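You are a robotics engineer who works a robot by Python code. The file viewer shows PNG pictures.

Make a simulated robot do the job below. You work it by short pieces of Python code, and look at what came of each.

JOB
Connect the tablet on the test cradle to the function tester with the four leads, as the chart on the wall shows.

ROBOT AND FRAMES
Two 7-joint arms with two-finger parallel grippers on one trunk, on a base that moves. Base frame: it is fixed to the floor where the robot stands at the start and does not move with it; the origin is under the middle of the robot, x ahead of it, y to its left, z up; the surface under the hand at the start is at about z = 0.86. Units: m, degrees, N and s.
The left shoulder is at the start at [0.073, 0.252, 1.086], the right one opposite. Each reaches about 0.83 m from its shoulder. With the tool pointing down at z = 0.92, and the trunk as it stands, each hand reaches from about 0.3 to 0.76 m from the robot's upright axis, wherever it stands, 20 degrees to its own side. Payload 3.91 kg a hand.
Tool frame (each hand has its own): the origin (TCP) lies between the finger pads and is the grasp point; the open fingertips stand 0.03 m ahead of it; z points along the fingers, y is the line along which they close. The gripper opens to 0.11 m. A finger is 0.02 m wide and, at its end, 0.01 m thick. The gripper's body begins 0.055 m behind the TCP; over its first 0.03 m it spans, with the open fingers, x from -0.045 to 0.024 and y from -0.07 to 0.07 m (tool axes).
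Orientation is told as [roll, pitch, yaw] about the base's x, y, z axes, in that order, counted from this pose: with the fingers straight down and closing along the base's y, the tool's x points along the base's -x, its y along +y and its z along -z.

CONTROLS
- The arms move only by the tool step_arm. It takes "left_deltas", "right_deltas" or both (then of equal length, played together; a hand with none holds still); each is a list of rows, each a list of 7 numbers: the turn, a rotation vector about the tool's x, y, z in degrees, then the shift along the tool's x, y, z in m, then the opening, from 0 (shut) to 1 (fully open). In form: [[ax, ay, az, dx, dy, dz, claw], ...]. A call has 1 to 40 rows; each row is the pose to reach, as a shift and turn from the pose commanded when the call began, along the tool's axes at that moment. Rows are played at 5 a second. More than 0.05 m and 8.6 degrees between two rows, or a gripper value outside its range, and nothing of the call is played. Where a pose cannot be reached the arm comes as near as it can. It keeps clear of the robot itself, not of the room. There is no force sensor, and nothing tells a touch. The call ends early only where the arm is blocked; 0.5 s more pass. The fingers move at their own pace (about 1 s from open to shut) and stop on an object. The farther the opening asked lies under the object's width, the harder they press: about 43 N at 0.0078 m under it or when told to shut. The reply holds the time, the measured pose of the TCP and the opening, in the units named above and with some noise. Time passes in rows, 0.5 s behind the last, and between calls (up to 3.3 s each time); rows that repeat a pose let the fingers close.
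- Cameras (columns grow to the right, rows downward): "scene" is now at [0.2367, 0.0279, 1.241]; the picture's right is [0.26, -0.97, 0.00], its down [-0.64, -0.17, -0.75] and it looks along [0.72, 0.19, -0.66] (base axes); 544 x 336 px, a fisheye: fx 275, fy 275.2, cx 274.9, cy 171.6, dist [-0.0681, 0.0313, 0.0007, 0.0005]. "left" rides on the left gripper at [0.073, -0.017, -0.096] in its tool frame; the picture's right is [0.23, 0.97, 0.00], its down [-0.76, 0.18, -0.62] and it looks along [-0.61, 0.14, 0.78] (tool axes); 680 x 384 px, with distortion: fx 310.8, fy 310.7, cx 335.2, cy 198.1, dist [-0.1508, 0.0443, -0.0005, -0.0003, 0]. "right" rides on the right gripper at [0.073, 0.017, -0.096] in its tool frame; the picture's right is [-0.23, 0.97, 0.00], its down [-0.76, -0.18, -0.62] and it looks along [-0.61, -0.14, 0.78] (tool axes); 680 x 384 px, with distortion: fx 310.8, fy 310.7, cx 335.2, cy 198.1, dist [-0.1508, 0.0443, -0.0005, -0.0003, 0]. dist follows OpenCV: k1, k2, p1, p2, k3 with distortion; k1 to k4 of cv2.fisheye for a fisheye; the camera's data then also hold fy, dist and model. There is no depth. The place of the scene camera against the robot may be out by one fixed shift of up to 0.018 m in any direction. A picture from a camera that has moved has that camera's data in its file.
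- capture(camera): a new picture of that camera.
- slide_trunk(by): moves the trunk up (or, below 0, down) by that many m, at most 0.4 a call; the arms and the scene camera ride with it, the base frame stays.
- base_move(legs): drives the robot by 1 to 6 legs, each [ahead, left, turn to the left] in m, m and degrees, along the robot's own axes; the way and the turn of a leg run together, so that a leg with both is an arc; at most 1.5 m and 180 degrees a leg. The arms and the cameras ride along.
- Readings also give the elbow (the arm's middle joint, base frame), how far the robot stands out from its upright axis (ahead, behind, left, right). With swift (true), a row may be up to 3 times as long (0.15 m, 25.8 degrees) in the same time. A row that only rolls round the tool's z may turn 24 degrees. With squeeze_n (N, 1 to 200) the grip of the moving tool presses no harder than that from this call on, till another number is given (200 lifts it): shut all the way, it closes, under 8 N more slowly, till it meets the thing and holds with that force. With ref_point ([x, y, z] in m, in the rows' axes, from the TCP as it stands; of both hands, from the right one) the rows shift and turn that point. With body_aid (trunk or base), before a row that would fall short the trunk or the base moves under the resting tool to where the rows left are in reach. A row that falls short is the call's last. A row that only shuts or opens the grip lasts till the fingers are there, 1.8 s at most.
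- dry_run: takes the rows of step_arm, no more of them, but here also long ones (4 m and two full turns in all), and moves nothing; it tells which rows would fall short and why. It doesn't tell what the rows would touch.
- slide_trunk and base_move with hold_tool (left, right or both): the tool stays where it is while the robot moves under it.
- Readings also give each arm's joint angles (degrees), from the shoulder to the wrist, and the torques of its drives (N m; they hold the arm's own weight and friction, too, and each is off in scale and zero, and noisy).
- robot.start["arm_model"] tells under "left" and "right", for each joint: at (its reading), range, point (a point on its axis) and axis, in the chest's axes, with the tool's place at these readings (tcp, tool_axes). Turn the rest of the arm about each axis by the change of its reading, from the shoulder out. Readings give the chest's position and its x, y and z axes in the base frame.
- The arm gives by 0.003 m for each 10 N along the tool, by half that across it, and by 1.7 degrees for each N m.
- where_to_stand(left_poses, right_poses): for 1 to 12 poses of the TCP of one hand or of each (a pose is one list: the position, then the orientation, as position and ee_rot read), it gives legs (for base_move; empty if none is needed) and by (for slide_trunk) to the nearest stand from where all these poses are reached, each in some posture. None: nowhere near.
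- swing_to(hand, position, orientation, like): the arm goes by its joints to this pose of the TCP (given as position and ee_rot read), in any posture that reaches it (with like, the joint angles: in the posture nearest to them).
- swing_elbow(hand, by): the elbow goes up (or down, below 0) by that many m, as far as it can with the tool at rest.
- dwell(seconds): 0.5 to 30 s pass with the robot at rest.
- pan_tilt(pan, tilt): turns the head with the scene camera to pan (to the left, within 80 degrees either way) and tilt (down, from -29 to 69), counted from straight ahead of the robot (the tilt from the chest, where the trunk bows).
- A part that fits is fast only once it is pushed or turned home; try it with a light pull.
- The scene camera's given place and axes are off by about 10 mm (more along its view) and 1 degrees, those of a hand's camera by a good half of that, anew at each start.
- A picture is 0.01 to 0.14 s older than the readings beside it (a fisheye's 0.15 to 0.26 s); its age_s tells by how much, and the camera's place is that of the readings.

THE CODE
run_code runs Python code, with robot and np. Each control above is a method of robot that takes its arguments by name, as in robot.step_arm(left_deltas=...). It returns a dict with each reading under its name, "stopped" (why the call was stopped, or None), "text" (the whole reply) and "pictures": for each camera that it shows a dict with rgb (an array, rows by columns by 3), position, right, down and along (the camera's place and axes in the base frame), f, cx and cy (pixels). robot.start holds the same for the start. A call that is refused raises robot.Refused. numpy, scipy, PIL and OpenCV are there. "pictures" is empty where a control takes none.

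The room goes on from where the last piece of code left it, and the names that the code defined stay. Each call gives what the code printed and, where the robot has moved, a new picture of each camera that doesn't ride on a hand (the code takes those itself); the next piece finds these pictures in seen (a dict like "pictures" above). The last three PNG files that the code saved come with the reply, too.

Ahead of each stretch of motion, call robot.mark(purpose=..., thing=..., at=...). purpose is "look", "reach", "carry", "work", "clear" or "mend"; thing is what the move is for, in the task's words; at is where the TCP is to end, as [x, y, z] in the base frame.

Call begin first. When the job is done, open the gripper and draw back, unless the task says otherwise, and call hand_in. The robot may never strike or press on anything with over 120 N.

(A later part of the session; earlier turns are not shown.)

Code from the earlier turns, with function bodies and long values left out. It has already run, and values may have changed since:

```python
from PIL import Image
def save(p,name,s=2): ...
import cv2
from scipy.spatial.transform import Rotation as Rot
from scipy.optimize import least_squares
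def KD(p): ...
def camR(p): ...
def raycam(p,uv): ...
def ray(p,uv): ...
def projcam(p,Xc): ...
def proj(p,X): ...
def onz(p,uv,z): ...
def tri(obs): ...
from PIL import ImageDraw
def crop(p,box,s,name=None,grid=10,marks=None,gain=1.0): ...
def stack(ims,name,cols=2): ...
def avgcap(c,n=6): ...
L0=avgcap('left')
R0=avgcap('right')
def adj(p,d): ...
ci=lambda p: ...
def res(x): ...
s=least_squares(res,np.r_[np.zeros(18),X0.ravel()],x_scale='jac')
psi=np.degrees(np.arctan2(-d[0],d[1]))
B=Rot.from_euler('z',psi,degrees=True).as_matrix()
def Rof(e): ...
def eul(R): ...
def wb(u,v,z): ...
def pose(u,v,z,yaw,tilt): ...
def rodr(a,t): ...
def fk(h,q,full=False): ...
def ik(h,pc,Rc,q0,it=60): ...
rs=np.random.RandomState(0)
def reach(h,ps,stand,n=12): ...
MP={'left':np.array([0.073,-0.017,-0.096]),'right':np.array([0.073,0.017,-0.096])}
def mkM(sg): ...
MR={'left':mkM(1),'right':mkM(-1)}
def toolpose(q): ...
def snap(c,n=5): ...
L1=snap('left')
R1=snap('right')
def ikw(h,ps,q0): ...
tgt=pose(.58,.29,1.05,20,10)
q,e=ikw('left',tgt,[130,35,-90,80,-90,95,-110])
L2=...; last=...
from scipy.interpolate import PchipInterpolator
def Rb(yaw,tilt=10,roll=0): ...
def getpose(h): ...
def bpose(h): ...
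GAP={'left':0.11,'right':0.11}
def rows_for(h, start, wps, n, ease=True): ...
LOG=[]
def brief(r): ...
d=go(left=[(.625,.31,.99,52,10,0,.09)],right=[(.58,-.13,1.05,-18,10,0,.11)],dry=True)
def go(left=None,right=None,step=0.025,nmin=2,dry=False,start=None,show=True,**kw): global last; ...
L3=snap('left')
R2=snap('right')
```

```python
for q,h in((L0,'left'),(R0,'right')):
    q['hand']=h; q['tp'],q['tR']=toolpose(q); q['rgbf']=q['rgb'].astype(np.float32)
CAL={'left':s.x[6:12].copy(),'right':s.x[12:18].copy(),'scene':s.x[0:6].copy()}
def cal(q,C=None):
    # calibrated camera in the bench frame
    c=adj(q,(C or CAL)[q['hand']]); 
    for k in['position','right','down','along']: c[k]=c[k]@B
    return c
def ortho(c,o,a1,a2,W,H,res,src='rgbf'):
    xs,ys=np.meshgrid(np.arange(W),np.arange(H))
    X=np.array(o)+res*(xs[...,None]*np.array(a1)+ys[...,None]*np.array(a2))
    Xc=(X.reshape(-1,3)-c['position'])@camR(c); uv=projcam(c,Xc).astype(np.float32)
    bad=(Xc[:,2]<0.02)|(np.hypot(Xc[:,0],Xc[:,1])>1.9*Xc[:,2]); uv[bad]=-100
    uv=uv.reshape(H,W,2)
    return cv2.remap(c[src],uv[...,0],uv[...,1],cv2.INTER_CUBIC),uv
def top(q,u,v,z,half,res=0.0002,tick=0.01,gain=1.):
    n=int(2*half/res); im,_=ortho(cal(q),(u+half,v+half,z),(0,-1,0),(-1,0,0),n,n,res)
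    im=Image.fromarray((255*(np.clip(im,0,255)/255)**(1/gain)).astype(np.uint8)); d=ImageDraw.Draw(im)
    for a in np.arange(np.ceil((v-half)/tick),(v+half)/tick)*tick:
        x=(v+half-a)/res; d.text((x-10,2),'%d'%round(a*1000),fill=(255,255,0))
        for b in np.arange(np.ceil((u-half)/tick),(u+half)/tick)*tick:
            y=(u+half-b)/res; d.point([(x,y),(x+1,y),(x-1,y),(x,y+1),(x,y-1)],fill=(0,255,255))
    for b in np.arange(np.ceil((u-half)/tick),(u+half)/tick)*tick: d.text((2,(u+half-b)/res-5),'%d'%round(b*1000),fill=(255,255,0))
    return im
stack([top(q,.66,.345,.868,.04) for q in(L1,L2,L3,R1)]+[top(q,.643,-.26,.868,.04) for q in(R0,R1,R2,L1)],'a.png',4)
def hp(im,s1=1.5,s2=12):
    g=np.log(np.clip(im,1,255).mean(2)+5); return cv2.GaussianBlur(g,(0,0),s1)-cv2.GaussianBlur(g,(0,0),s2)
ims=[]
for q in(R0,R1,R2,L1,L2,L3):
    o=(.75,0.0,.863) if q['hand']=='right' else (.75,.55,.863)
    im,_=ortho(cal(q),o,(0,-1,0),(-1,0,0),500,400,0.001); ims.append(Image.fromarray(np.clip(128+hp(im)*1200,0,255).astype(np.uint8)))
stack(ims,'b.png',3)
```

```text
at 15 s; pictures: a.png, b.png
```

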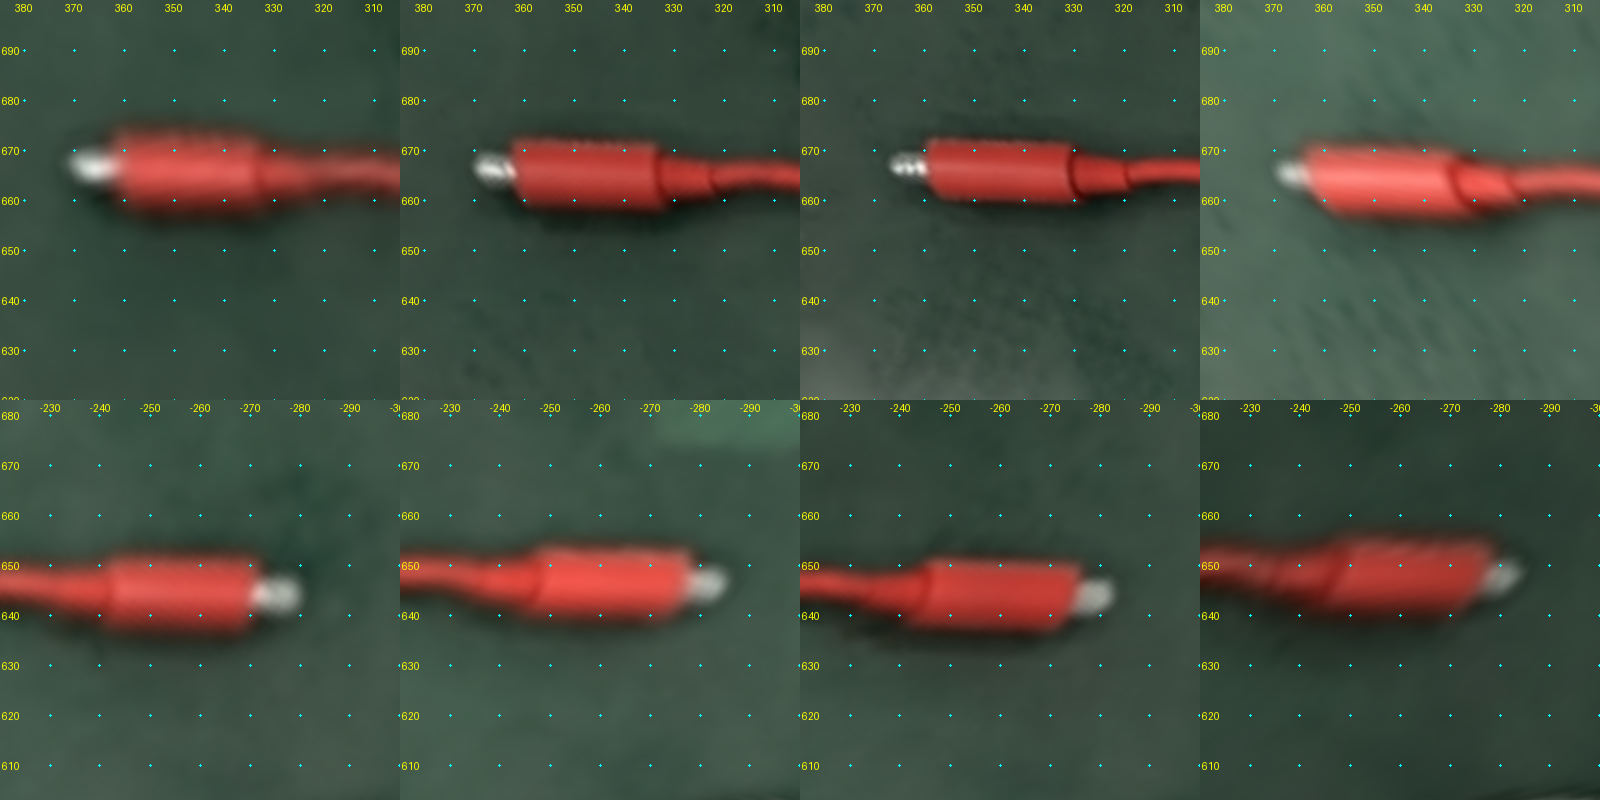

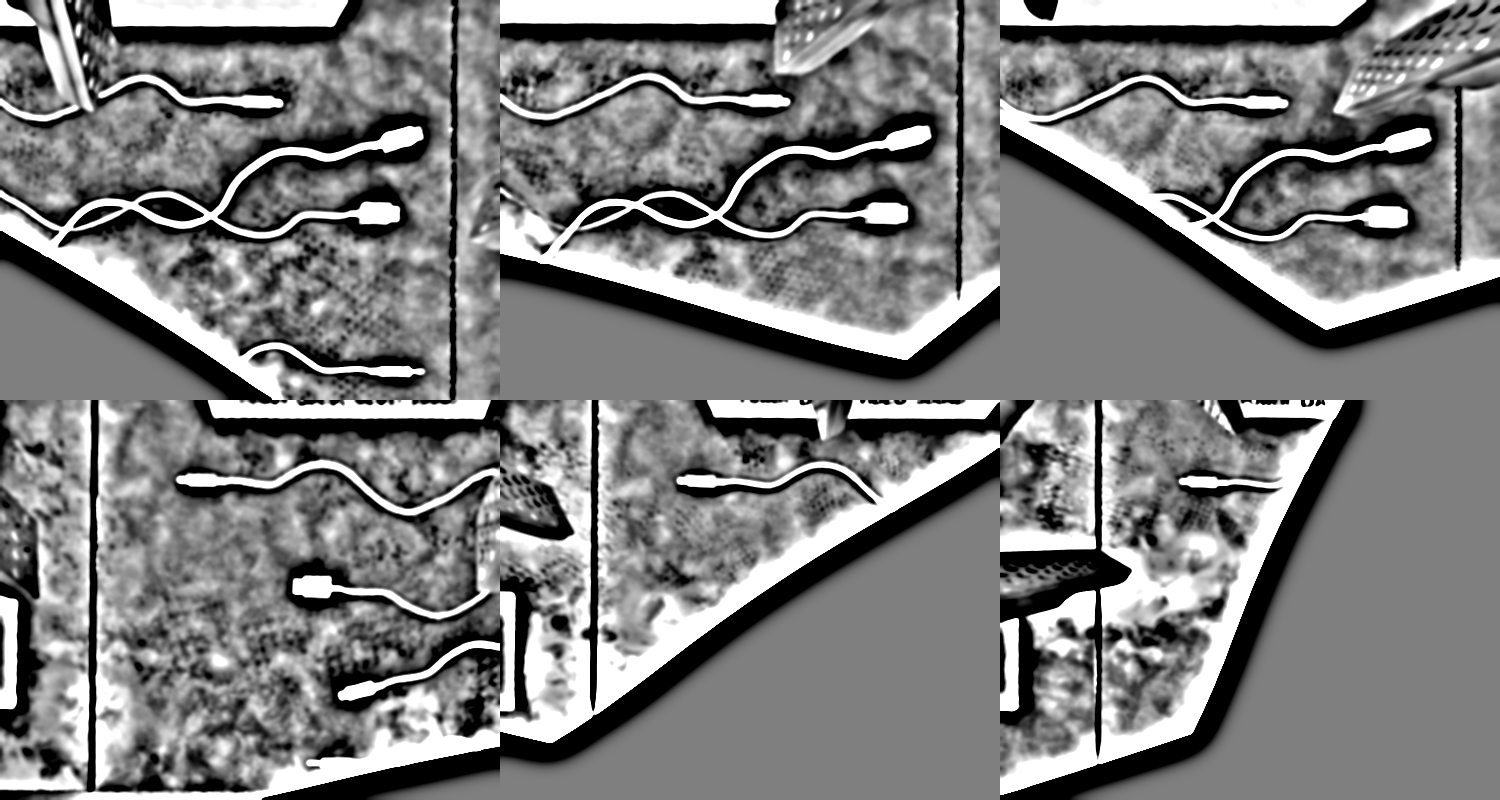

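```python
go(left=[(.664,.335,.94,87,10,0,.04)],right=[(.625,-.21,.99,-60,10,0,.07),(.644,-.25,.94,-92,10,0,.04)])
L4=snap('left');R3=snap('right');save(L4,'left.png');save(R3,'right.png')
```

```text
t 18.5 stopped None
  left [ 0.6639  0.3341  0.9397 87.3046  9.7814 -0.0302] gap 0.0402 q [126, 39, -90, 71, -96, 99, -62] tau [19.16, -1.21, 8.35, -0.4, -0.22, -0.01, 0.03]
  right [  0.6454  -0.2507   0.94   -91.8788  10.3581   0.1005] gap 0.0402 q [134, 32, -103, 78, -85, 94, -44] tau [21.0, 0.21, 7.21, -0.41, 0.02, 0.01, -0.06]
at 18 s; pictures: scene, left.png, right.png
```

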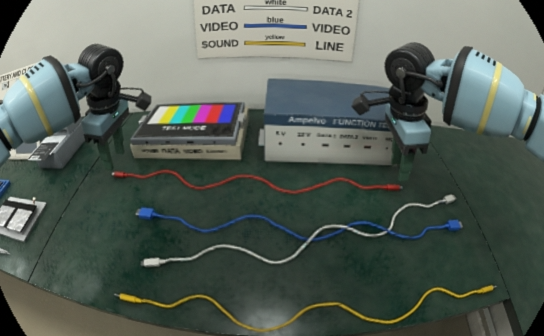

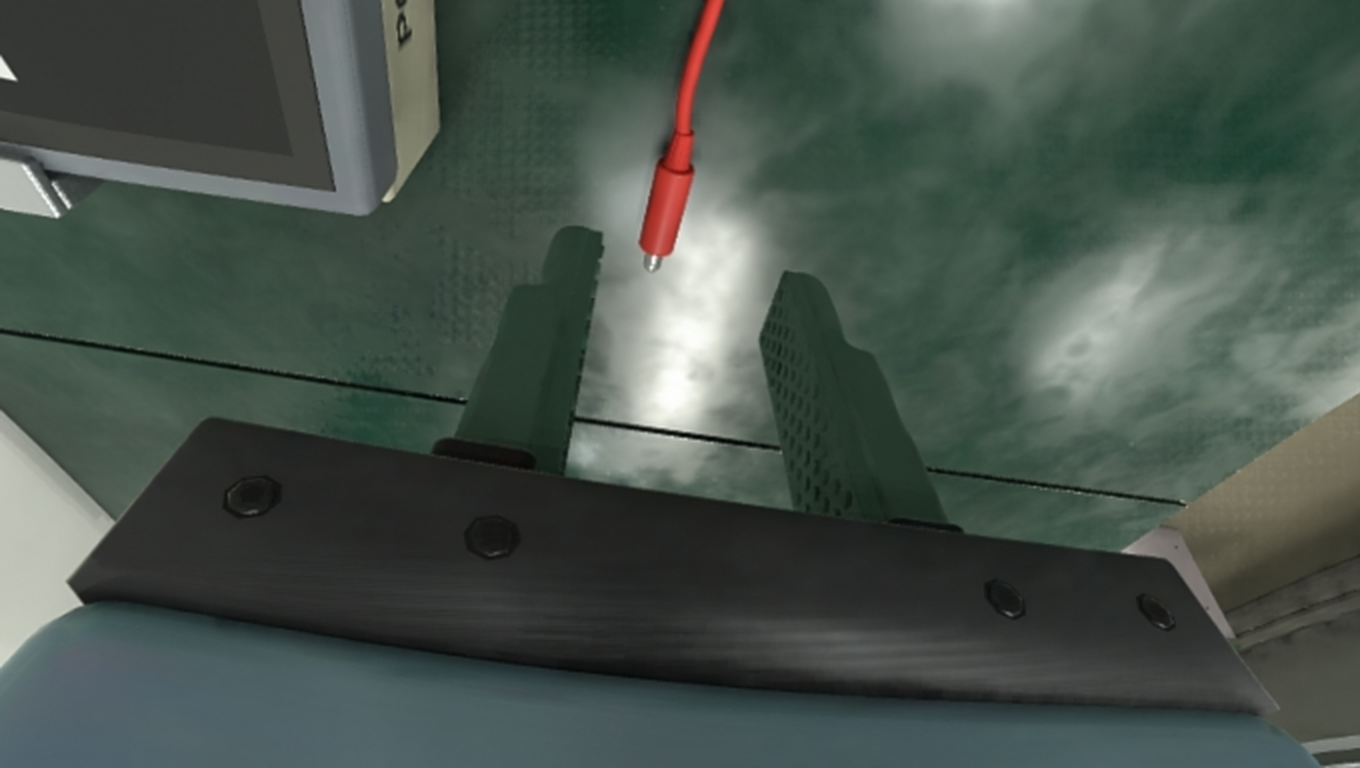

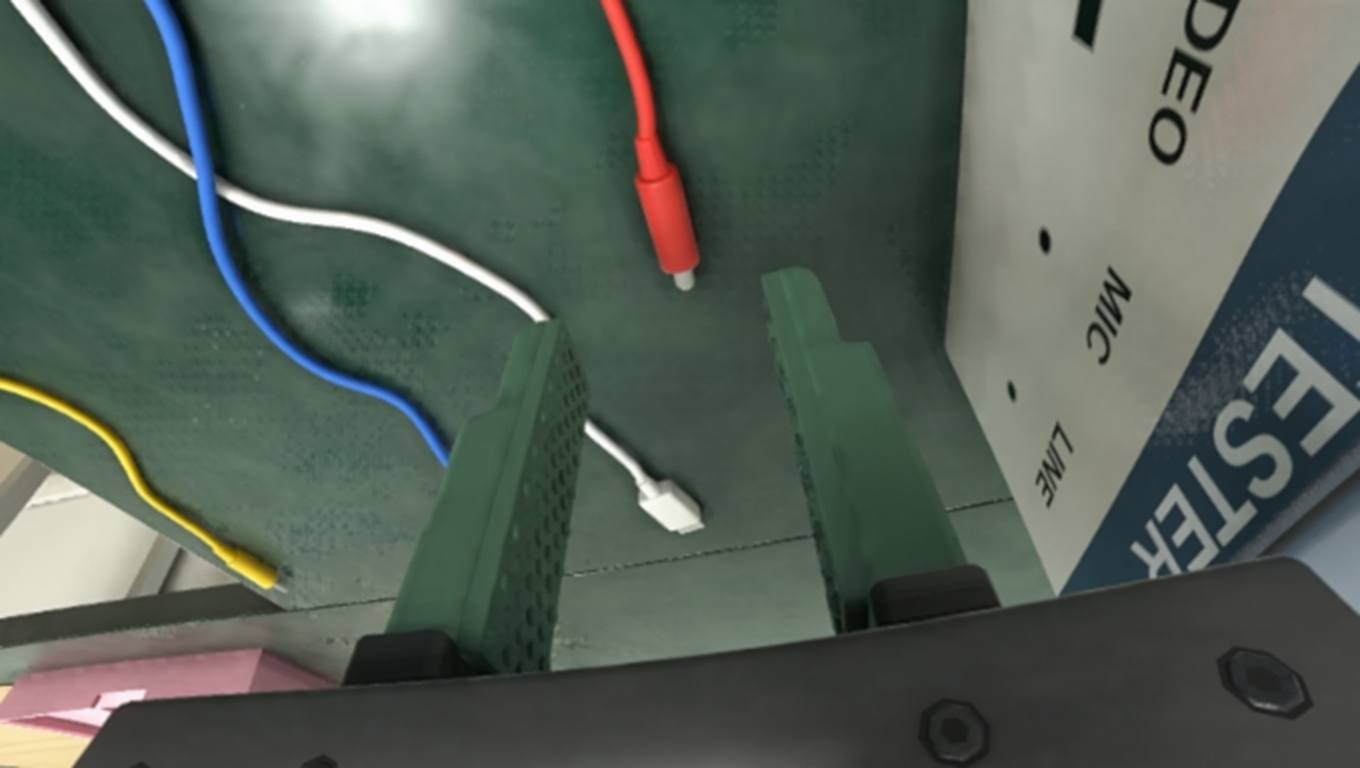

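```python
for q,g in((L0,.11),(L1,.11),(L2,.11),(L3,.0897),(L4,.0402),(R0,.11),(R1,.11),(R2,.11),(R3,.0402)): q['gap']=g
L0['pre']=R0['pre']=True
def tool2cam(h,C=None):
    d=(C or CAL)[h]; return MP[h]+MR[h]@d[:3], MR[h]@Rot.from_rotvec(d[3:]).as_matrix()
def projtool(q,X,C=None):
    p,R=tool2cam(q['hand'],C); return projcam(q,(np.atleast_2d(X)-p)@R)
def gmask(q):
    m=np.zeros((384,680),np.uint8); g=q['gap']/2
    for sg in(1,-1):
        P=np.array([[x,sg*y,z] for x in(-.016,.016) for y in(g-.004,g+.02) for z in(-.04,.036)])
        cv2.fillConvexPoly(m,cv2.convexHull(projtool(q,P).astype(np.int32)),1)
    poly=[(0,220),(100,185),(600,265),(680,340),(680,384),(0,384)] if q['hand']=='left' else [(0,384),(40,330),(330,320),(680,240),(680,384)]
    cv2.fillPoly(m,[np.array(poly,np.int32)],1)
    if q is L0 or q is L1: m[165:,:120]=1
    m[:3]=1;m[-3:]=1;m[:,:3]=1;m[:,-3:]=1
    return m==0
def tablemask(q):
    a=cv2.GaussianBlur(q['rgbf'],(0,0),0.8); r,g,b=a[...,0],a[...,1],a[...,2]
    m=(g>r*1.03)&(g>b*1.02)&(g<150)&(g<2.6*r); m=cv2.morphologyEx(m.astype(np.uint8),cv2.MORPH_CLOSE,np.ones((3,3),np.uint8))
    return cv2.erode(m,np.ones((7,7),np.uint8))>0
PL=dict(zt=0.863,uT=0.722,aT=0.0,uC=0.726,aC=0.0,zTab=0.921,zTop=0.979)
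def plane(name,P):
    if name in('tabL','tabR'): return np.array([0,0,1.]),P['zt']
    if name=='tester': return np.array([1,-P['aT'],0]),P['uT']+P['aT']*0.16
    if name=='cradle': return np.array([1,-P['aC'],0]),P['uC']-P['aC']*0.2
    if name=='screen': return np.array([0,0,1.]),P['zTab']
def region(name,P):
    if name=='tabL': return (.715,.44,P['zt']),(0,-1,0),(-1,0,0),440,350,.001
    if name=='tabR': return (.715,.0,P['zt']),(0,-1,0),(-1,0,0),440,350,.001
    if name=='tester': return (P['uT']+P['aT']*(.012+.16),.012,.977),(-P['aT'],-1,0),(0,0,-1),680,200,.0005
    if name=='cradle': return (P['uC']+P['aC']*.12,.32,.898),(-P['aC'],-1,0),(0,0,-1),490,70,.0005
    if name=='screen': return (.87,.31,P['zTab']),(0,-1,0),(-1,0,0),440,260,.0005
PRE=np.zeros(3)
def cal(q,C=None,pre=None):
    c=adj(q,(C or CAL)[q['hand']]); M=B; t=0
    if q.get('pre'):
        pre=PRE if pre is None else pre; M=B@Rot.from_euler('z',pre[2]).as_matrix(); t=np.array([pre[0],pre[1],0])
    for k in['position','right','down','along']: c[k]=c[k]@M
    c['position']=c['position']+t
    return c
def rect(q,name):
    o,a1,a2,W,H,rs_=region(name,PL); c=cal(q); im,uv=ortho(c,o,a1,a2,W,H,rs_)
    m=gmask(q)&(tablemask(q) if name.startswith('tab') else True)
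    if 'mask' in q: m=m&q['mask']
    mm=cv2.remap(m.astype(np.uint8),uv[...,0],uv[...,1],cv2.INTER_NEAREST).astype(np.float32)
    g=np.log(np.clip(im[...,1],1,255)+5); G=lambda a,s:cv2.GaussianBlur(a,(0,0),s)
    f=(G(g*mm,1.2)/np.maximum(G(mm,1.2),1e-3)-G(g*mm,6)/np.maximum(G(mm,6),1e-3))*mm
    return f.astype(np.float32),mm,uv
def match(A,Bq,name,hw=14,sr=8,thr=0.75):
    fa,ma,ua=A;fb,mb,ub=Bq; H,W=fa.shape; out=[]; tab=name.startswith('tab')
    for y in range(hw+sr,H-hw-sr,hw):
        for x in range(hw+sr,W-hw-sr,hw):
            sl=(slice(y-hw,y+hw+1),slice(x-hw,x+hw+1))
            if ma[sl].min()<1 or mb[sl].min()<1: continue
            t=fa[sl]; gy,gx=np.gradient(t); ev=np.linalg.eigvalsh([[np.mean(gx*gx),np.mean(gx*gy)],[np.mean(gx*gy),np.mean(gy*gy)]])
            if ev[0]<(4e-6 if tab else 1e-4) or ev[0]<0.15*ev[1]: continue
            n=cv2.matchTemplate(fb[y-hw-sr:y+hw+sr+1,x-hw-sr:x+hw+sr+1],t,cv2.TM_CCOEFF_NORMED); j,i=np.unravel_index(n.argmax(),n.shape)
            if n[j,i]<thr or min(i,j)==0 or max(i,j)==2*sr: continue
            w=n[j-1:j+2,i-1:i+2]; g=np.array([w[1,2]-w[1,0],w[2,1]-w[0,1]])/2; Hs=np.array([[w[1,2]+w[1,0]-2*w[1,1],(w[2,2]+w[0,0]-w[0,2]-w[2,0])/4],[0,w[2,1]+w[0,1]-2*w[1,1]]]); Hs[1,0]=Hs[0,1]
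            dd=-np.linalg.solve(Hs,g)
            if abs(dd).max()>1: continue
            xb,yb=x+i-sr+dd[0],y+j-sr+dd[1]
            uvb=[cv2.getRectSubPix(np.ascontiguousarray(ub[...,k]),(1,1),(float(xb),float(yb)))[0,0] for k in(0,1)]
            out.append(np.r_[ua[y,x],uvb])
    return np.array(out)
def visible(q,name):
    p=cal(q)['position']
    if name in('tester','cradle'): return p[0]<0.70
    return True
def allmatches(Q,sr=8):
    M=[]
    for name in('tabL','tabR','tester','cradle','screen'):
        RR=[rect(q,name) for q in Q]
        for a in range(len(Q)):
            for b in range(a+1,len(Q)):
                if (RR[a][1]*RR[b][1]).sum()<900: continue
                m=match(RR[a],RR[b],name,sr=sr)
                if len(m):
                    if len(m)>40: m=m[rs.choice(len(m),40,replace=False)]
                    M.append((a,b,name,raycam(Q[a],m[:,:2]),raycam(Q[b],m[:,2:])))
    return M
pk=list(PL)
def unpack(x): return {'left':x[:6],'right':x[6:12],'scene':CAL['scene']},x[12:15],dict(zip(pk,x[15:15+len(pk)]))
def mres(x,Q,M):
    C,pre,P=unpack(x); cs=[cal(q,C,pre) for q in Q]; Rs=[camR(c) for c in cs]; r=[]
    for a,b,name,da,db in M:
        n,d0=plane(name,P); oa,ob=cs[a]['position'],cs[b]['position']; A_=da@Rs[a].T; B_=db@Rs[b].T
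        ta=(d0-oa@n)/(A_@n); tb=(d0-ob@n)/(B_@n); e=(oa+A_*ta[:,None])-(ob+B_*tb[:,None])
        far=np.where((ta>tb)[:,None],A_,B_); e=e-far*(e*far).sum(1,keepdims=True)
        r.append(e/(np.hypot(ta,tb)[:,None]/310.8)/(0.4 if name.startswith('tab') else 0.2))
    return r
def prior(x):
    return np.r_[x[0:3]/.005,x[3:6]/.01,x[6:9]/.005,x[9:12]/.01,x[12:14]/.01,x[14]/.01,(x[15:15+len(pk)]-np.array([PL[k] for k in pk]))/.02]
EXTRA=[]
def solve(Q,M,verbose=True):
    global CAL,PRE,PL
    x0=np.r_[CAL['left'],CAL['right'],PRE,[PL[k] for k in pk]]
    f=lambda x:np.r_[np.concatenate(mres(x,Q,M)).ravel(),prior(x),np.concatenate([[]]+[e(x) for e in EXTRA])]
    so=least_squares(f,x0,loss='cauchy',f_scale=1.5,x_scale=0.001,max_nfev=40)
    CAL,PRE,PL=unpack(so.x); rr=np.concatenate(mres(so.x,Q,M)); sd=np.sqrt(np.diag(np.linalg.inv(so.jac.T@so.jac)))
    if verbose:
        print('n',len(rr),'median',np.median(np.linalg.norm(rr,axis=1)))
        for i,h in enumerate(('left','right')): print(h,MR[h]@CAL[h][:3]*1000,np.degrees(CAL[h][3:]),'sd',sd[6*i:6*i+3]*1000,np.degrees(sd[6*i+3:6*i+6]))
        print('pre',PRE,{k:round(float(v),4) for k,v in PL.items()},sd[15:]*1000)
    return so
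Q=[L0,L1,L2,L3,L4,R0,R1,R2,R3]
import time;t0=time.time()
for it in range(3):
    M=allmatches(Q,sr=8 if it<2 else 4); so=solve(Q,M); print(time.time()-t0)
for (a,b,name,_,_),r_ in zip(M,mres(so.x,Q,M)): print(a,b,name,len(r_),np.median(r_,0).round(1),np.median(np.linalg.norm(r_,axis=1)).round(1),end=' | ')
```

```text
n 911 median 0.9330996442442437
left [-2.4266 -4.2621  3.994 ] [-0.5325  0.146   0.4982] sd [0.1848 0.5939 0.475 ] [0.0286 0.0151 0.0151]
right [-2.7949 -1.8406 21.5547] [ 0.2196 -0.1264  0.4407] sd [0.1532 0.6034 0.4546] [0.036  0.0171 0.0179]
pre [0.0009 0.0008 0.0019] {'zt': 0.8522, 'uT': 0.7232, 'aT': 0.0073, 'uC': 0.7349, 'aC': 0.0032, 'zTab': 0.921, 'zTop': 0.979} [ 0.6823  0.2312  2.0843  0.3883  3.9503 20.     20.    ]
9.509973049163818
n 1103 median 0.9132053437621388
left [-2.7404 -4.3417  2.2915] [-0.5071  0.1472  0.5225] sd [0.1599 0.3373 0.299 ] [0.0175 0.0119 0.0128]
right [-3.7396 -1.8583 19.8333] [ 0.3283 -0.1393  0.4284] sd [0.1264 0.3297 0.2615] [0.0195 0.0148 0.0129]
pre [0.001  0.0007 0.0017] {'zt': 0.854, 'uT': 0.7238, 'aT': 0.0107, 'uC': 0.7346, 'aC': 0.0107, 'zTab': 0.9173, 'zTop': 0.979} [ 0.4073  0.1299  0.9762  0.1939  1.8179  0.7167 20.    ]
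19.116989612579346
n 1102 median 0.9097439106617278
left [-2.8186 -4.476   1.6866] [-0.4873  0.1586  0.524 ] sd [0.1638 0.3394 0.2972] [0.017  0.0121 0.0127]
right [-3.8433 -1.8956 19.4028] [ 0.3455 -0.1374  0.3989] sd [0.1282 0.333  0.2659] [0.0199 0.015  0.0121]
pre [0.0011 0.0007 0.0017] {'zt': 0.8545, 'uT': 0.7238, 'aT': 0.011, 'uC': 0.7353, 'aC': 0.0165, 'zTab': 0.9185, 'zTop': 0.979} [ 0.4139  0.1348  0.9893  0.1747  1.9445  0.472  20.    ]
27.321016788482666
0 1 tabL 40 [-0.3 -0.2 -0.2] 0.6 | 0 2 tabL 40 [-0.2 -0.6 -0.5] 0.9 | 0 3 tabL 10 [-0.2  0.5  0.2] 0.8 | 0 4 tabL 13 [-0.3 -0.7 -0.3] 1.1 | 0 5 tabL 1 [-0.7  1.2 -0.4] 1.4 | 0 6 tabL 33 [0.1 0.3 0.1] 0.6 | 1 2 tabL 40 [ 0.1 -0.4 -0.1] 0.6 | 1 3 tabL 30 [0.3 0.9 0.4] 1.2 | 1 4 tabL 35 [ 0.7 -0.4 -0. ] 1.2 | 1 6 tabL 23 [0.8 0.6 0.5] 1.2 | 2 3 tabL 12 [-1.3  2.3  0.6] 2.8 | 2 4 tabL 9 [-1.   1.2  0.1] 1.6 | 2 5 tabL 3 [-0.7  0.8 -0. ] 1.1 | 2 6 tabL 16 [0.7 0.7 0.7] 1.3 | 3 4 tabL 24 [-0.7 -2.  -0.8] 2.4 | 3 6 tabL 2 [ 1.7 -0.3  0.4] 1.8 | 4 6 tabL 5 [1.7 0.2 0.7] 1.9 | 5 6 tabL 10 [ 1.6 -0.4  0.7] 1.8 | 0 1 tabR 12 [-0.6 -0.6  0.2] 0.8 | 0 5 tabR 40 [-1.5 -0.3 -0.1] 1.6 | 0 6 tabR 40 [-1.  -0.1 -0.1] 1.1 | 0 7 tabR 38 [-0.9  0.1 -0.3] 1.0 | 0 8 tabR 18 [-1.3  0.1 -0.3] 1.3 | 1 5 tabR 40 [-0.1  0.1 -0.1] 0.7 | 1 6 tabR 40 [ 0.4  0.6 -0.2] 0.8 | 1 7 tabR 39 [0.5 0.4 0. ] 0.7 | 1 8 tabR 7 [ 0.2  0.4 -0.4] 0.8 | 5 6 tabR 40 [ 0.3  0.4 -0.1] 0.7 | 5 7 tabR 40 [ 0.5  0.8 -0.1] 1.2 | 5 8 tabR 30 [ 0.6  1.  -0.2] 1.3 | 6 7 tabR 40 [-0.   0.2 -0.2] 0.5 | 6 8 tabR 18 [-0.1 -0.1  0.1] 0.4 | 7 8 tabR 6 [-0.4 -0.3  0.2] 1.0 | 0 6 tester 8 [-0.1  0.1 -0.1] 0.4 | 1 5 tester 8 [ 0.4 -0.1  0.6] 0.7 | 1 7 tester 8 [0.4 0.1 0.2] 0.6 | 1 8 tester 8 [0.4 0.2 0.2] 0.7 | 5 6 tester 40 [ 0.4 -0.2  0.5] 0.8 | 5 7 tester 40 [ 0.1 -0.3  0.1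] 0.6 | 5 8 tester 37 [-0.2 -0.1 -0.2] 0.9 | 6 7 tester 40 [-0.4 -0.3 -0.3] 0.8 | 7 8 tester 40 [-0.1 -0.3  0.1] 0.6 | 0 1 cradle 15 [-0.7 -0.  -0.6] 1.2 | 0 2 cradle 1 [-1.5 -1.8 -1.4] 2.7 | 0 5 cradle 3 [-1.   0.6 -0.8] 1.6 | 1 2 cradle 3 [-0.3  0.4 -0.1] 1.0 | 1 3 cradle 3 [1.  3.  0.9] 3.3 | 1 5 cradle 5 [ 0.1  1.1 -0.2] 1.6 | 2 3 cradle 4 [0.3 3.4 0.7] 3.5 | 2 4 cradle 1 [0.3 3.6 1.1] 3.8 | 2 5 cradle 16 [ 0.1 -0.   0.1] 0.5 | 2 7 cradle 3 [ 3.1 -3.7 -0. ] 4.9 | 5 7 cradle 2 [ 2.1 -2.3  0.3] 3.1 | 0 2 screen 1 [-0.1 -4.3 -0.4] 4.3 | 0 3 screen 18 [-0.4 -0.4 -0.4] 1.5 | 2 5 screen 4 [ 0.7 -0.2  0.3] 1.4 |
at 18 s; pictures: none, as the robot has not moved
```

```python
stack([crop(L1,(170,90,240,160),7,gain=1.5),crop(L3,(195,90,265,160),7,gain=1.5),crop(L4,(255,100,325,170),7,gain=1.5),crop(L1,(430,135,500,205),7,gain=1.5),crop(L3,(410,135,480,205),7,gain=1.5),crop(L4,(365,120,435,190),7,gain=1.5)],'a.png',3)
stack([crop(R1,(170,160,240,230),7,gain=1.5),crop(R2,(170,160,240,230),7,gain=1.5),crop(R3,(240,145,310,215),7,gain=1.5),crop(R1,(455,105,525,175),7,gain=1.5),crop(R2,(455,105,525,175),7,gain=1.5),crop(R3,(365,120,435,190),7,gain=1.5)],'b.png',3)
Z={'left':np.zeros(6),'right':np.zeros(6)}
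for q in(L1,L4,R1,R3):
    g=q['gap']/2; print(q['hand'],g,projtool(q,[[x,sg*g,.03] for sg in(-1,1) for x in(.01,-.01)],Z).round(1).tolist())
for q,r in((L1,None),(L2,None),(L3,LOG[0]),(L4,LOG[1]),(R2,LOG[0]),(R3,LOG[1])):
    if r: print(q['hand'],(np.array(r[q['hand']+'_position'])-q['tp'])@B*1000,np.array(r[q['hand']+'_ee_rot'])-eul(q['tR']))
```

```text
left 0.055 [[217.6, 112.7], [217.1, 151.5], [450.4, 161.6], [433.6, 193.4]]
left 0.0201 [[296.0, 128.0], [289.5, 165.1], [382.5, 146.2], [369.8, 180.7]]
right 0.055 [[220.0, 161.5], [236.7, 193.4], [452.7, 112.8], [453.2, 151.5]]
right 0.0201 [[287.9, 146.2], [300.6, 180.7], [374.4, 128.0], [380.9, 165.1]]
left [ 1.1901 -0.0345 -0.047 ] [ 0.0513 -0.0013 -0.1017]
left [-0.7191  0.0863  0.6114] [ 0.0302 -0.0186  0.1007]
right [0.7277 0.4571 0.1035] [ 0.0244  0.0619 -0.1695]
right [-0.1572  1.2343  0.4394] [-0.2005  0.0581 -0.2159]
at 18 s; pictures: a.png, b.png
```

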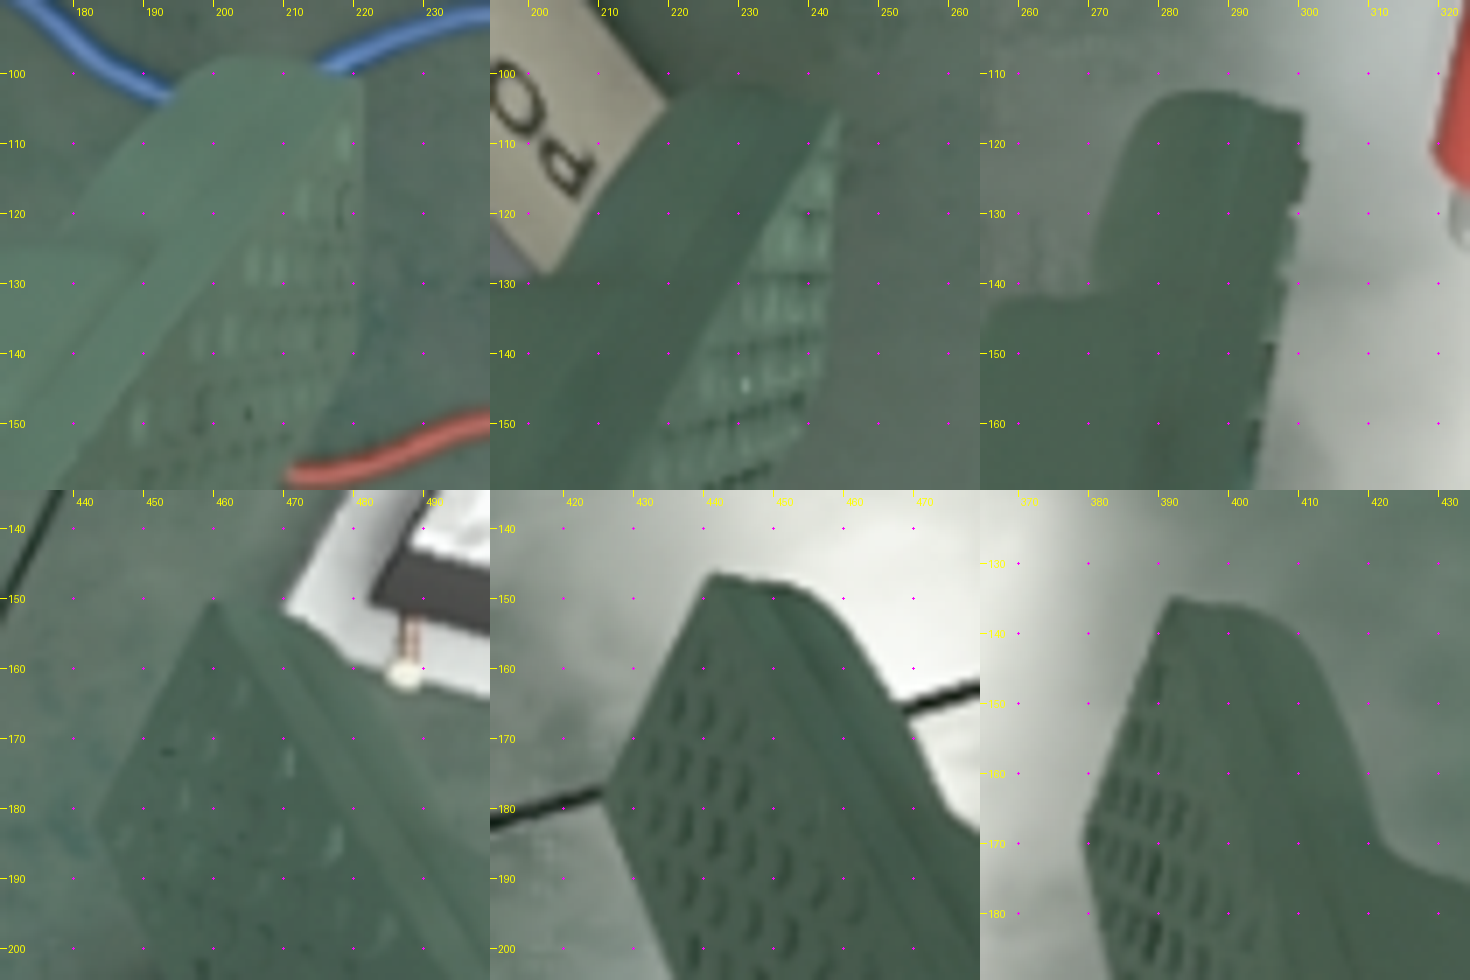

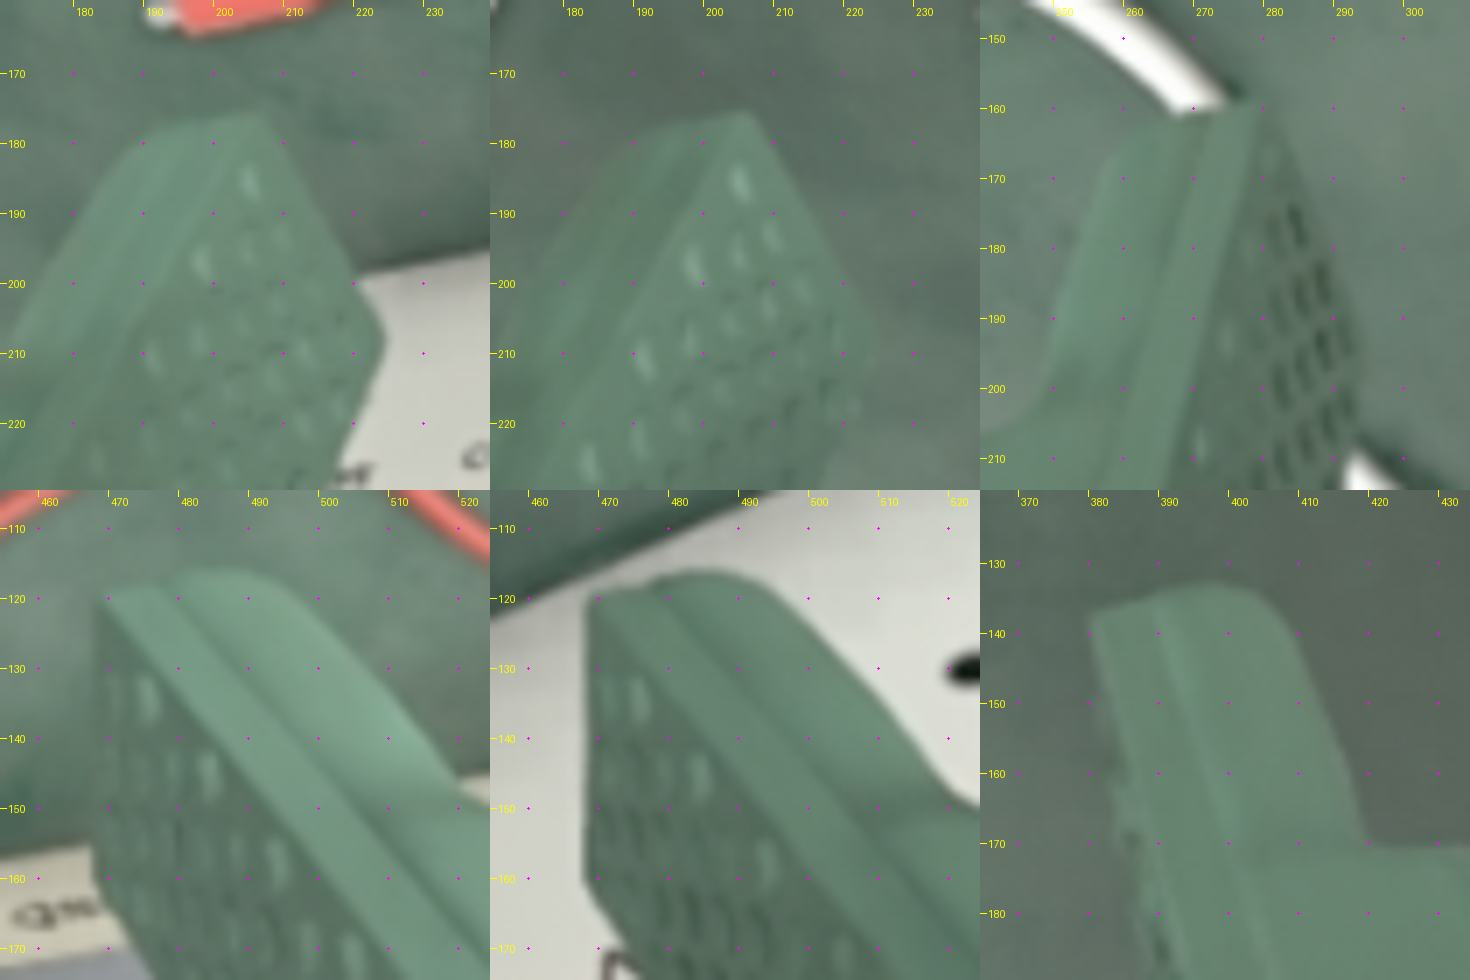

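```python
FING=[(L1,-1,1,(221.3,100.7)),(L1,-1,-1,(220,141)),(L1,1,1,(460.2,149.8)),(L1,1,-1,(442.8,182)),
(L3,-1,1,(244.5,104.8)),(L3,1,1,(441.3,145.8)),(L3,1,-1,(425.5,178.3)),(L4,-1,1,(301,115.5)),(L4,1,1,(391.5,134.5)),(L4,1,-1,(379,169.5)),
(R1,-1,1,(206.8,175.3)),(R1,-1,-1,(225,208)),(R1,1,1,(468.2,119.3)),(R1,1,-1,(467.8,160.5)),(R3,-1,1,(279.5,158.5)),(R3,-1,-1,(294,194)),(R3,1,1,(380,137))]
PL.pop('zTop',None); PL.update(fw=0.01,fo=0.0); pk=list(PL)
def cal(q,C=None,pre=None,dq=None):
    c=adj(q,(C or CAL)[q['hand']]); M=B; t=0
    if q.get('pre'):
        pre=PRE if pre is None else pre; M=B@Rot.from_euler('z',pre[2]).as_matrix(); t=np.array([pre[0],pre[1],0])
    for k in['position','right','down','along']: c[k]=c[k]@M
    c['position']=c['position']+t
    dq=q.get('dq') if dq is None else dq
    if dq is not None:
        Rd=Rot.from_rotvec(dq[3:]).as_matrix(); tp=q['tp']@B if 'tp' in q else c['position']
        for k in['right','down','along']: c[k]=Rd@c[k]
        c['position']=tp+Rd@(c['position']-tp)+dq[:3]
    return c
def mres(x,Q,M):
    C,pre,P=unpack(x); dq=x[15+len(pk):].reshape(-1,6); cs=[cal(q,C,pre,d) for q,d in zip(Q,dq)]; Rs=[camR(c) for c in cs]; r=[]
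    for a,b,name,da,db in M:
        n,d0=plane(name,P); oa,ob=cs[a]['position'],cs[b]['position']; A_=da@Rs[a].T; B_=db@Rs[b].T
        ta=(d0-oa@n)/(A_@n); tb=(d0-ob@n)/(B_@n); e=(oa+A_*ta[:,None])-(ob+B_*tb[:,None])
        far=np.where((ta>tb)[:,None],A_,B_); e=e-far*(e*far).sum(1,keepdims=True)
        r.append(e/(np.hypot(ta,tb)[:,None]/310.8)/(0.4 if name.startswith('tab') else 0.2))
    return r
def fres(x):
    C,pre,P=unpack(x); return np.array([projtool(q,[sx*P['fw'],sg*(q['gap']/2+P['fo']),.03],C)[0]-uv for q,sg,sx,uv in FING])
def solve(Q,M,sp=0.0007,sr_=0.1,verbose=True):
    global CAL,PRE,PL
    x0=np.r_[CAL['left'],CAL['right'],PRE,[PL[k] for k in pk],np.concatenate([q.get('dq',np.zeros(6)) for q in Q])]; n0=15+len(pk)
    sw=np.tile(np.r_[[sp]*3,[np.radians(sr_)]*3],len(Q))
    def f(x):
        e=np.concatenate(mres(x,Q,M)); n2=(e**2).sum(1,keepdims=True)+1e-9; e=e*np.sqrt(2.25*np.log1p(n2/2.25)/n2)*0.7
        return np.r_[e.ravel(),fres(x).ravel()/0.5,x[0:3]/.01,x[3:6]/.02,x[6:9]/.01,x[9:12]/.02,x[12:15]/.01,(x[15:n0]-x0[15:n0])/.02,x[n0:]/sw]
    so=least_squares(f,x0,x_scale=0.001,max_nfev=15)
    CAL,PRE,PL=unpack(so.x); rr=np.concatenate(mres(so.x,Q,M)); sd=np.sqrt(np.diag(np.linalg.inv(so.jac.T@so.jac)))
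    for q,d in zip(Q,so.x[n0:].reshape(-1,6)): q['dq']=d.copy()
    if verbose:
        print('n',len(rr),'median',np.median(np.linalg.norm(rr,axis=1)),'cost',so.cost)
        for i,h in enumerate(('left','right')): print(h,MR[h]@CAL[h][:3]*1000,np.degrees(CAL[h][3:]),'sd',sd[6*i:6*i+3]*1000,np.degrees(sd[6*i+3:6*i+6]))
        print('pre',PRE,{k:round(float(v),4) for k,v in PL.items()},sd[15:n0]*1000)
    return so
for it in range(2):
    M=allmatches(Q,sr=4); so=solve(Q,M)
print(fres(so.x).round(1).tolist())
for q in Q: print(q['hand'],(q['dq'][:3]*1000).round(2),np.degrees(q['dq'][3:]).round(2))
for (a,b,name,_,_),r_ in zip(M,mres(so.x,Q,M)): print(a,b,name,len(r_),np.median(np.linalg.norm(r_,axis=1)).round(1),end=' | ')
```

```text
n 1096 median 0.449659069516573 cost 125.46737078906052
left [-5.1083 -2.6381 -1.5322] [-0.3435  0.0588  0.5003] sd [0.2178 0.2273 0.4111] [0.0813 0.0743 0.0555]
right [-4.0815 -0.1294 14.9778] [ 0.2857 -0.2577  0.3805] sd [0.2008 0.1942 0.3896] [0.0746 0.0744 0.0588]
pre [-0.0002  0.0006  0.0002] {'zt': 0.8585, 'uT': 0.7249, 'aT': 0.0128, 'uC': 0.7345, 'aC': 0.0146, 'zTab': 0.9224, 'fw': 0.0098, 'fo': 0.001} [0.5701 0.5037 1.7775 0.5247 3.7935 0.7393 0.0686 0.1246]
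n 1105 median 0.413447418290584 cost 122.0795852371357
left [-5.2156 -2.7293 -1.4296] [-0.3339  0.0998  0.5092] sd [0.2185 0.2221 0.4103] [0.0797 0.0747 0.0552]
right [-4.0383 -0.1987 15.0169] [ 0.2665 -0.227   0.3879] sd [0.2009 0.1926 0.3891] [0.0738 0.0744 0.0585]
pre [-0.0002 -0.     -0.0001] {'zt': 0.8587, 'uT': 0.7246, 'aT': 0.0119, 'uC': 0.7339, 'aC': 0.0127, 'zTab': 0.9192, 'fw': 0.0098, 'fo': 0.001} [0.5693 0.5076 1.7823 0.4831 2.4167 1.1495 0.0685 0.1244]
[[-0.1, 0.0], [0.6, -1.1], [-0.4, 0.4], [0.2, 0.1], [-0.1, 0.1], [-0.3, -0.0], [-0.3, 0.2], [-0.3, 0.2], [0.6, 0.3], [0.2, -0.1], [-0.8, -0.1], [0.2, 0.2], [-0.4, -0.1], [-0.4, 0.2], [0.3, -0.2], [0.4, 0.4], [0.5, -0.3]]
left [0.5  0.22 0.85] [-0.   -0.08 -0.  ]
left [-0.34 -0.02  0.65] [-0.04  0.05  0.01]
left [ 0.05 -0.94 -0.78] [-0.05  0.01  0.03]
left [-0.01 -0.03 -0.14] [ 0.   -0.03 -0.04]
left [ 0.31 -0.36 -0.15] [-0.02 -0.    0.1 ]
right [-0.5  -0.22  0.45] [ 0.02 -0.02  0.06]
right [ 0.13  0.65 -0.14] [-0.01  0.02 -0.01]
right [ 0.64  0.04 -0.52] [ 0.   -0.02 -0.01]
right [-0.78  0.67 -0.21] [ 0.03 -0.03 -0.03]
0 1 tabL 40 0.4 | 0 2 tabL 40 0.5 | 0 3 tabL 10 0.5 | 0 4 tabL 12 0.8 | 0 5 tabL 1 0.7 | 0 6 tabL 29 0.4 | 1 2 tabL 40 0.4 | 1 3 tabL 29 0.4 | 1 4 tabL 33 0.5 | 1 6 tabL 24 0.4 | 2 3 tabL 11 1.1 | 2 4 tabL 8 0.5 | 2 5 tabL 3 0.4 | 2 6 tabL 16 0.5 | 3 4 tabL 24 0.7 | 3 6 tabL 3 0.9 | 4 6 tabL 4 0.4 | 5 6 tabL 8 0.4 | 0 1 tabR 4 0.6 | 0 5 tabR 40 0.3 | 0 6 tabR 40 0.3 | 0 7 tabR 37 0.3 | 0 8 tabR 19 0.4 | 1 5 tabR 40 0.4 | 1 6 tabR 40 0.3 | 1 7 tabR 35 0.3 | 1 8 tabR 7 0.4 | 5 6 tabR 40 0.4 | 5 7 tabR 40 0.5 | 5 8 tabR 31 0.5 | 6 7 tabR 40 0.3 | 6 8 tabR 20 0.3 | 7 8 tabR 7 0.6 | 0 6 tester 6 0.3 | 1 5 tester 6 0.1 | 1 7 tester 6 0.1 | 1 8 tester 6 0.3 | 5 6 tester 40 0.3 | 5 7 tester 40 0.3 | 5 8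 tester 31 0.6 | 6 7 tester 40 0.5 | 7 8 tester 40 0.4 | 0 1 cradle 25 0.7 | 0 2 cradle 3 2.4 | 0 5 cradle 4 0.7 | 1 2 cradle 4 1.4 | 1 3 cradle 2 1.6 | 1 5 cradle 10 1.7 | 1 6 cradle 3 0.4 | 2 3 cradle 3 0.6 | 2 4 cradle 1 0.8 | 2 5 cradle 22 0.5 | 2 6 cradle 3 0.5 | 2 7 cradle 8 0.3 | 5 7 cradle 7 0.2 | 0 3 screen 17 1.1 | 2 5 screen 3 12.7 |
at 18 s; pictures: none, as the robot has not moved
```

```python
def label(im,x0,y0,res,tick,sx=-1,sy=-1):
    d=ImageDraw.Draw(im); W,H=im.size
    xs=np.arange(np.ceil((x0-W*res)/tick),x0/tick)*tick; ys=np.arange(np.ceil((y0-H*res)/tick),y0/tick)*tick
    for a in xs:
        x=(x0-a)/res; d.text((x-10,2),'%d'%round(a*1000),fill=(255,255,0))
        for b in ys:
            y=(y0-b)/res; d.point([(x,y),(x+1,y),(x-1,y),(x,y+1),(x,y-1)],fill=(0,255,255))
    for b in ys: d.text((2,(y0-b)/res-5),'%d'%round(b*1000),fill=(255,255,0))
    return im
def front(q,u,v,z,hv,hz,res=0.0001,tick=0.005,gain=1.3):
    im,_=ortho(cal(q),(u,v+hv,z+hz),(0,-1,0),(0,0,-1),int(2*hv/res),int(2*hz/res),res)
    return label(Image.fromarray((255*(np.clip(im,0,255)/255)**(1/gain)).astype(np.uint8)),v+hv,z+hz,res,tick)
uT=lambda v:PL['uT']+PL['aT']*(v+.16)
stack([front(R2,uT(v),v,.908,.016,.012) for v in(-.016,-.158,-.205,-.3)]+[front(R1,uT(v),v,.908,.016,.012) for v in(-.016,-.158,-.205)]+[front(R3,uT(v),v,.908,.016,.012) for v in(-.3,)]
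 +[front(L2,.731,v,.907,.016,.012) for v in(.283,.229,.176,.122)]+[front(L3,.731,v,.907,.016,.012) for v in(.283,.229)]+[front(L1,.731,v,.907,.016,.012) for v in(.283,.229)],'a.png',4)
zt=PL['zt']
stack([top(q,.67,.345,zt+.006,.025,.0001,.005) for q in(L2,L3,L4)]+[top(q,.647,-.26,zt+.006,.025,.0001,.005) for q in(R1,R2,R3)],'b.png',3)
```

```text
at 18 s; pictures: a.png, b.png
```

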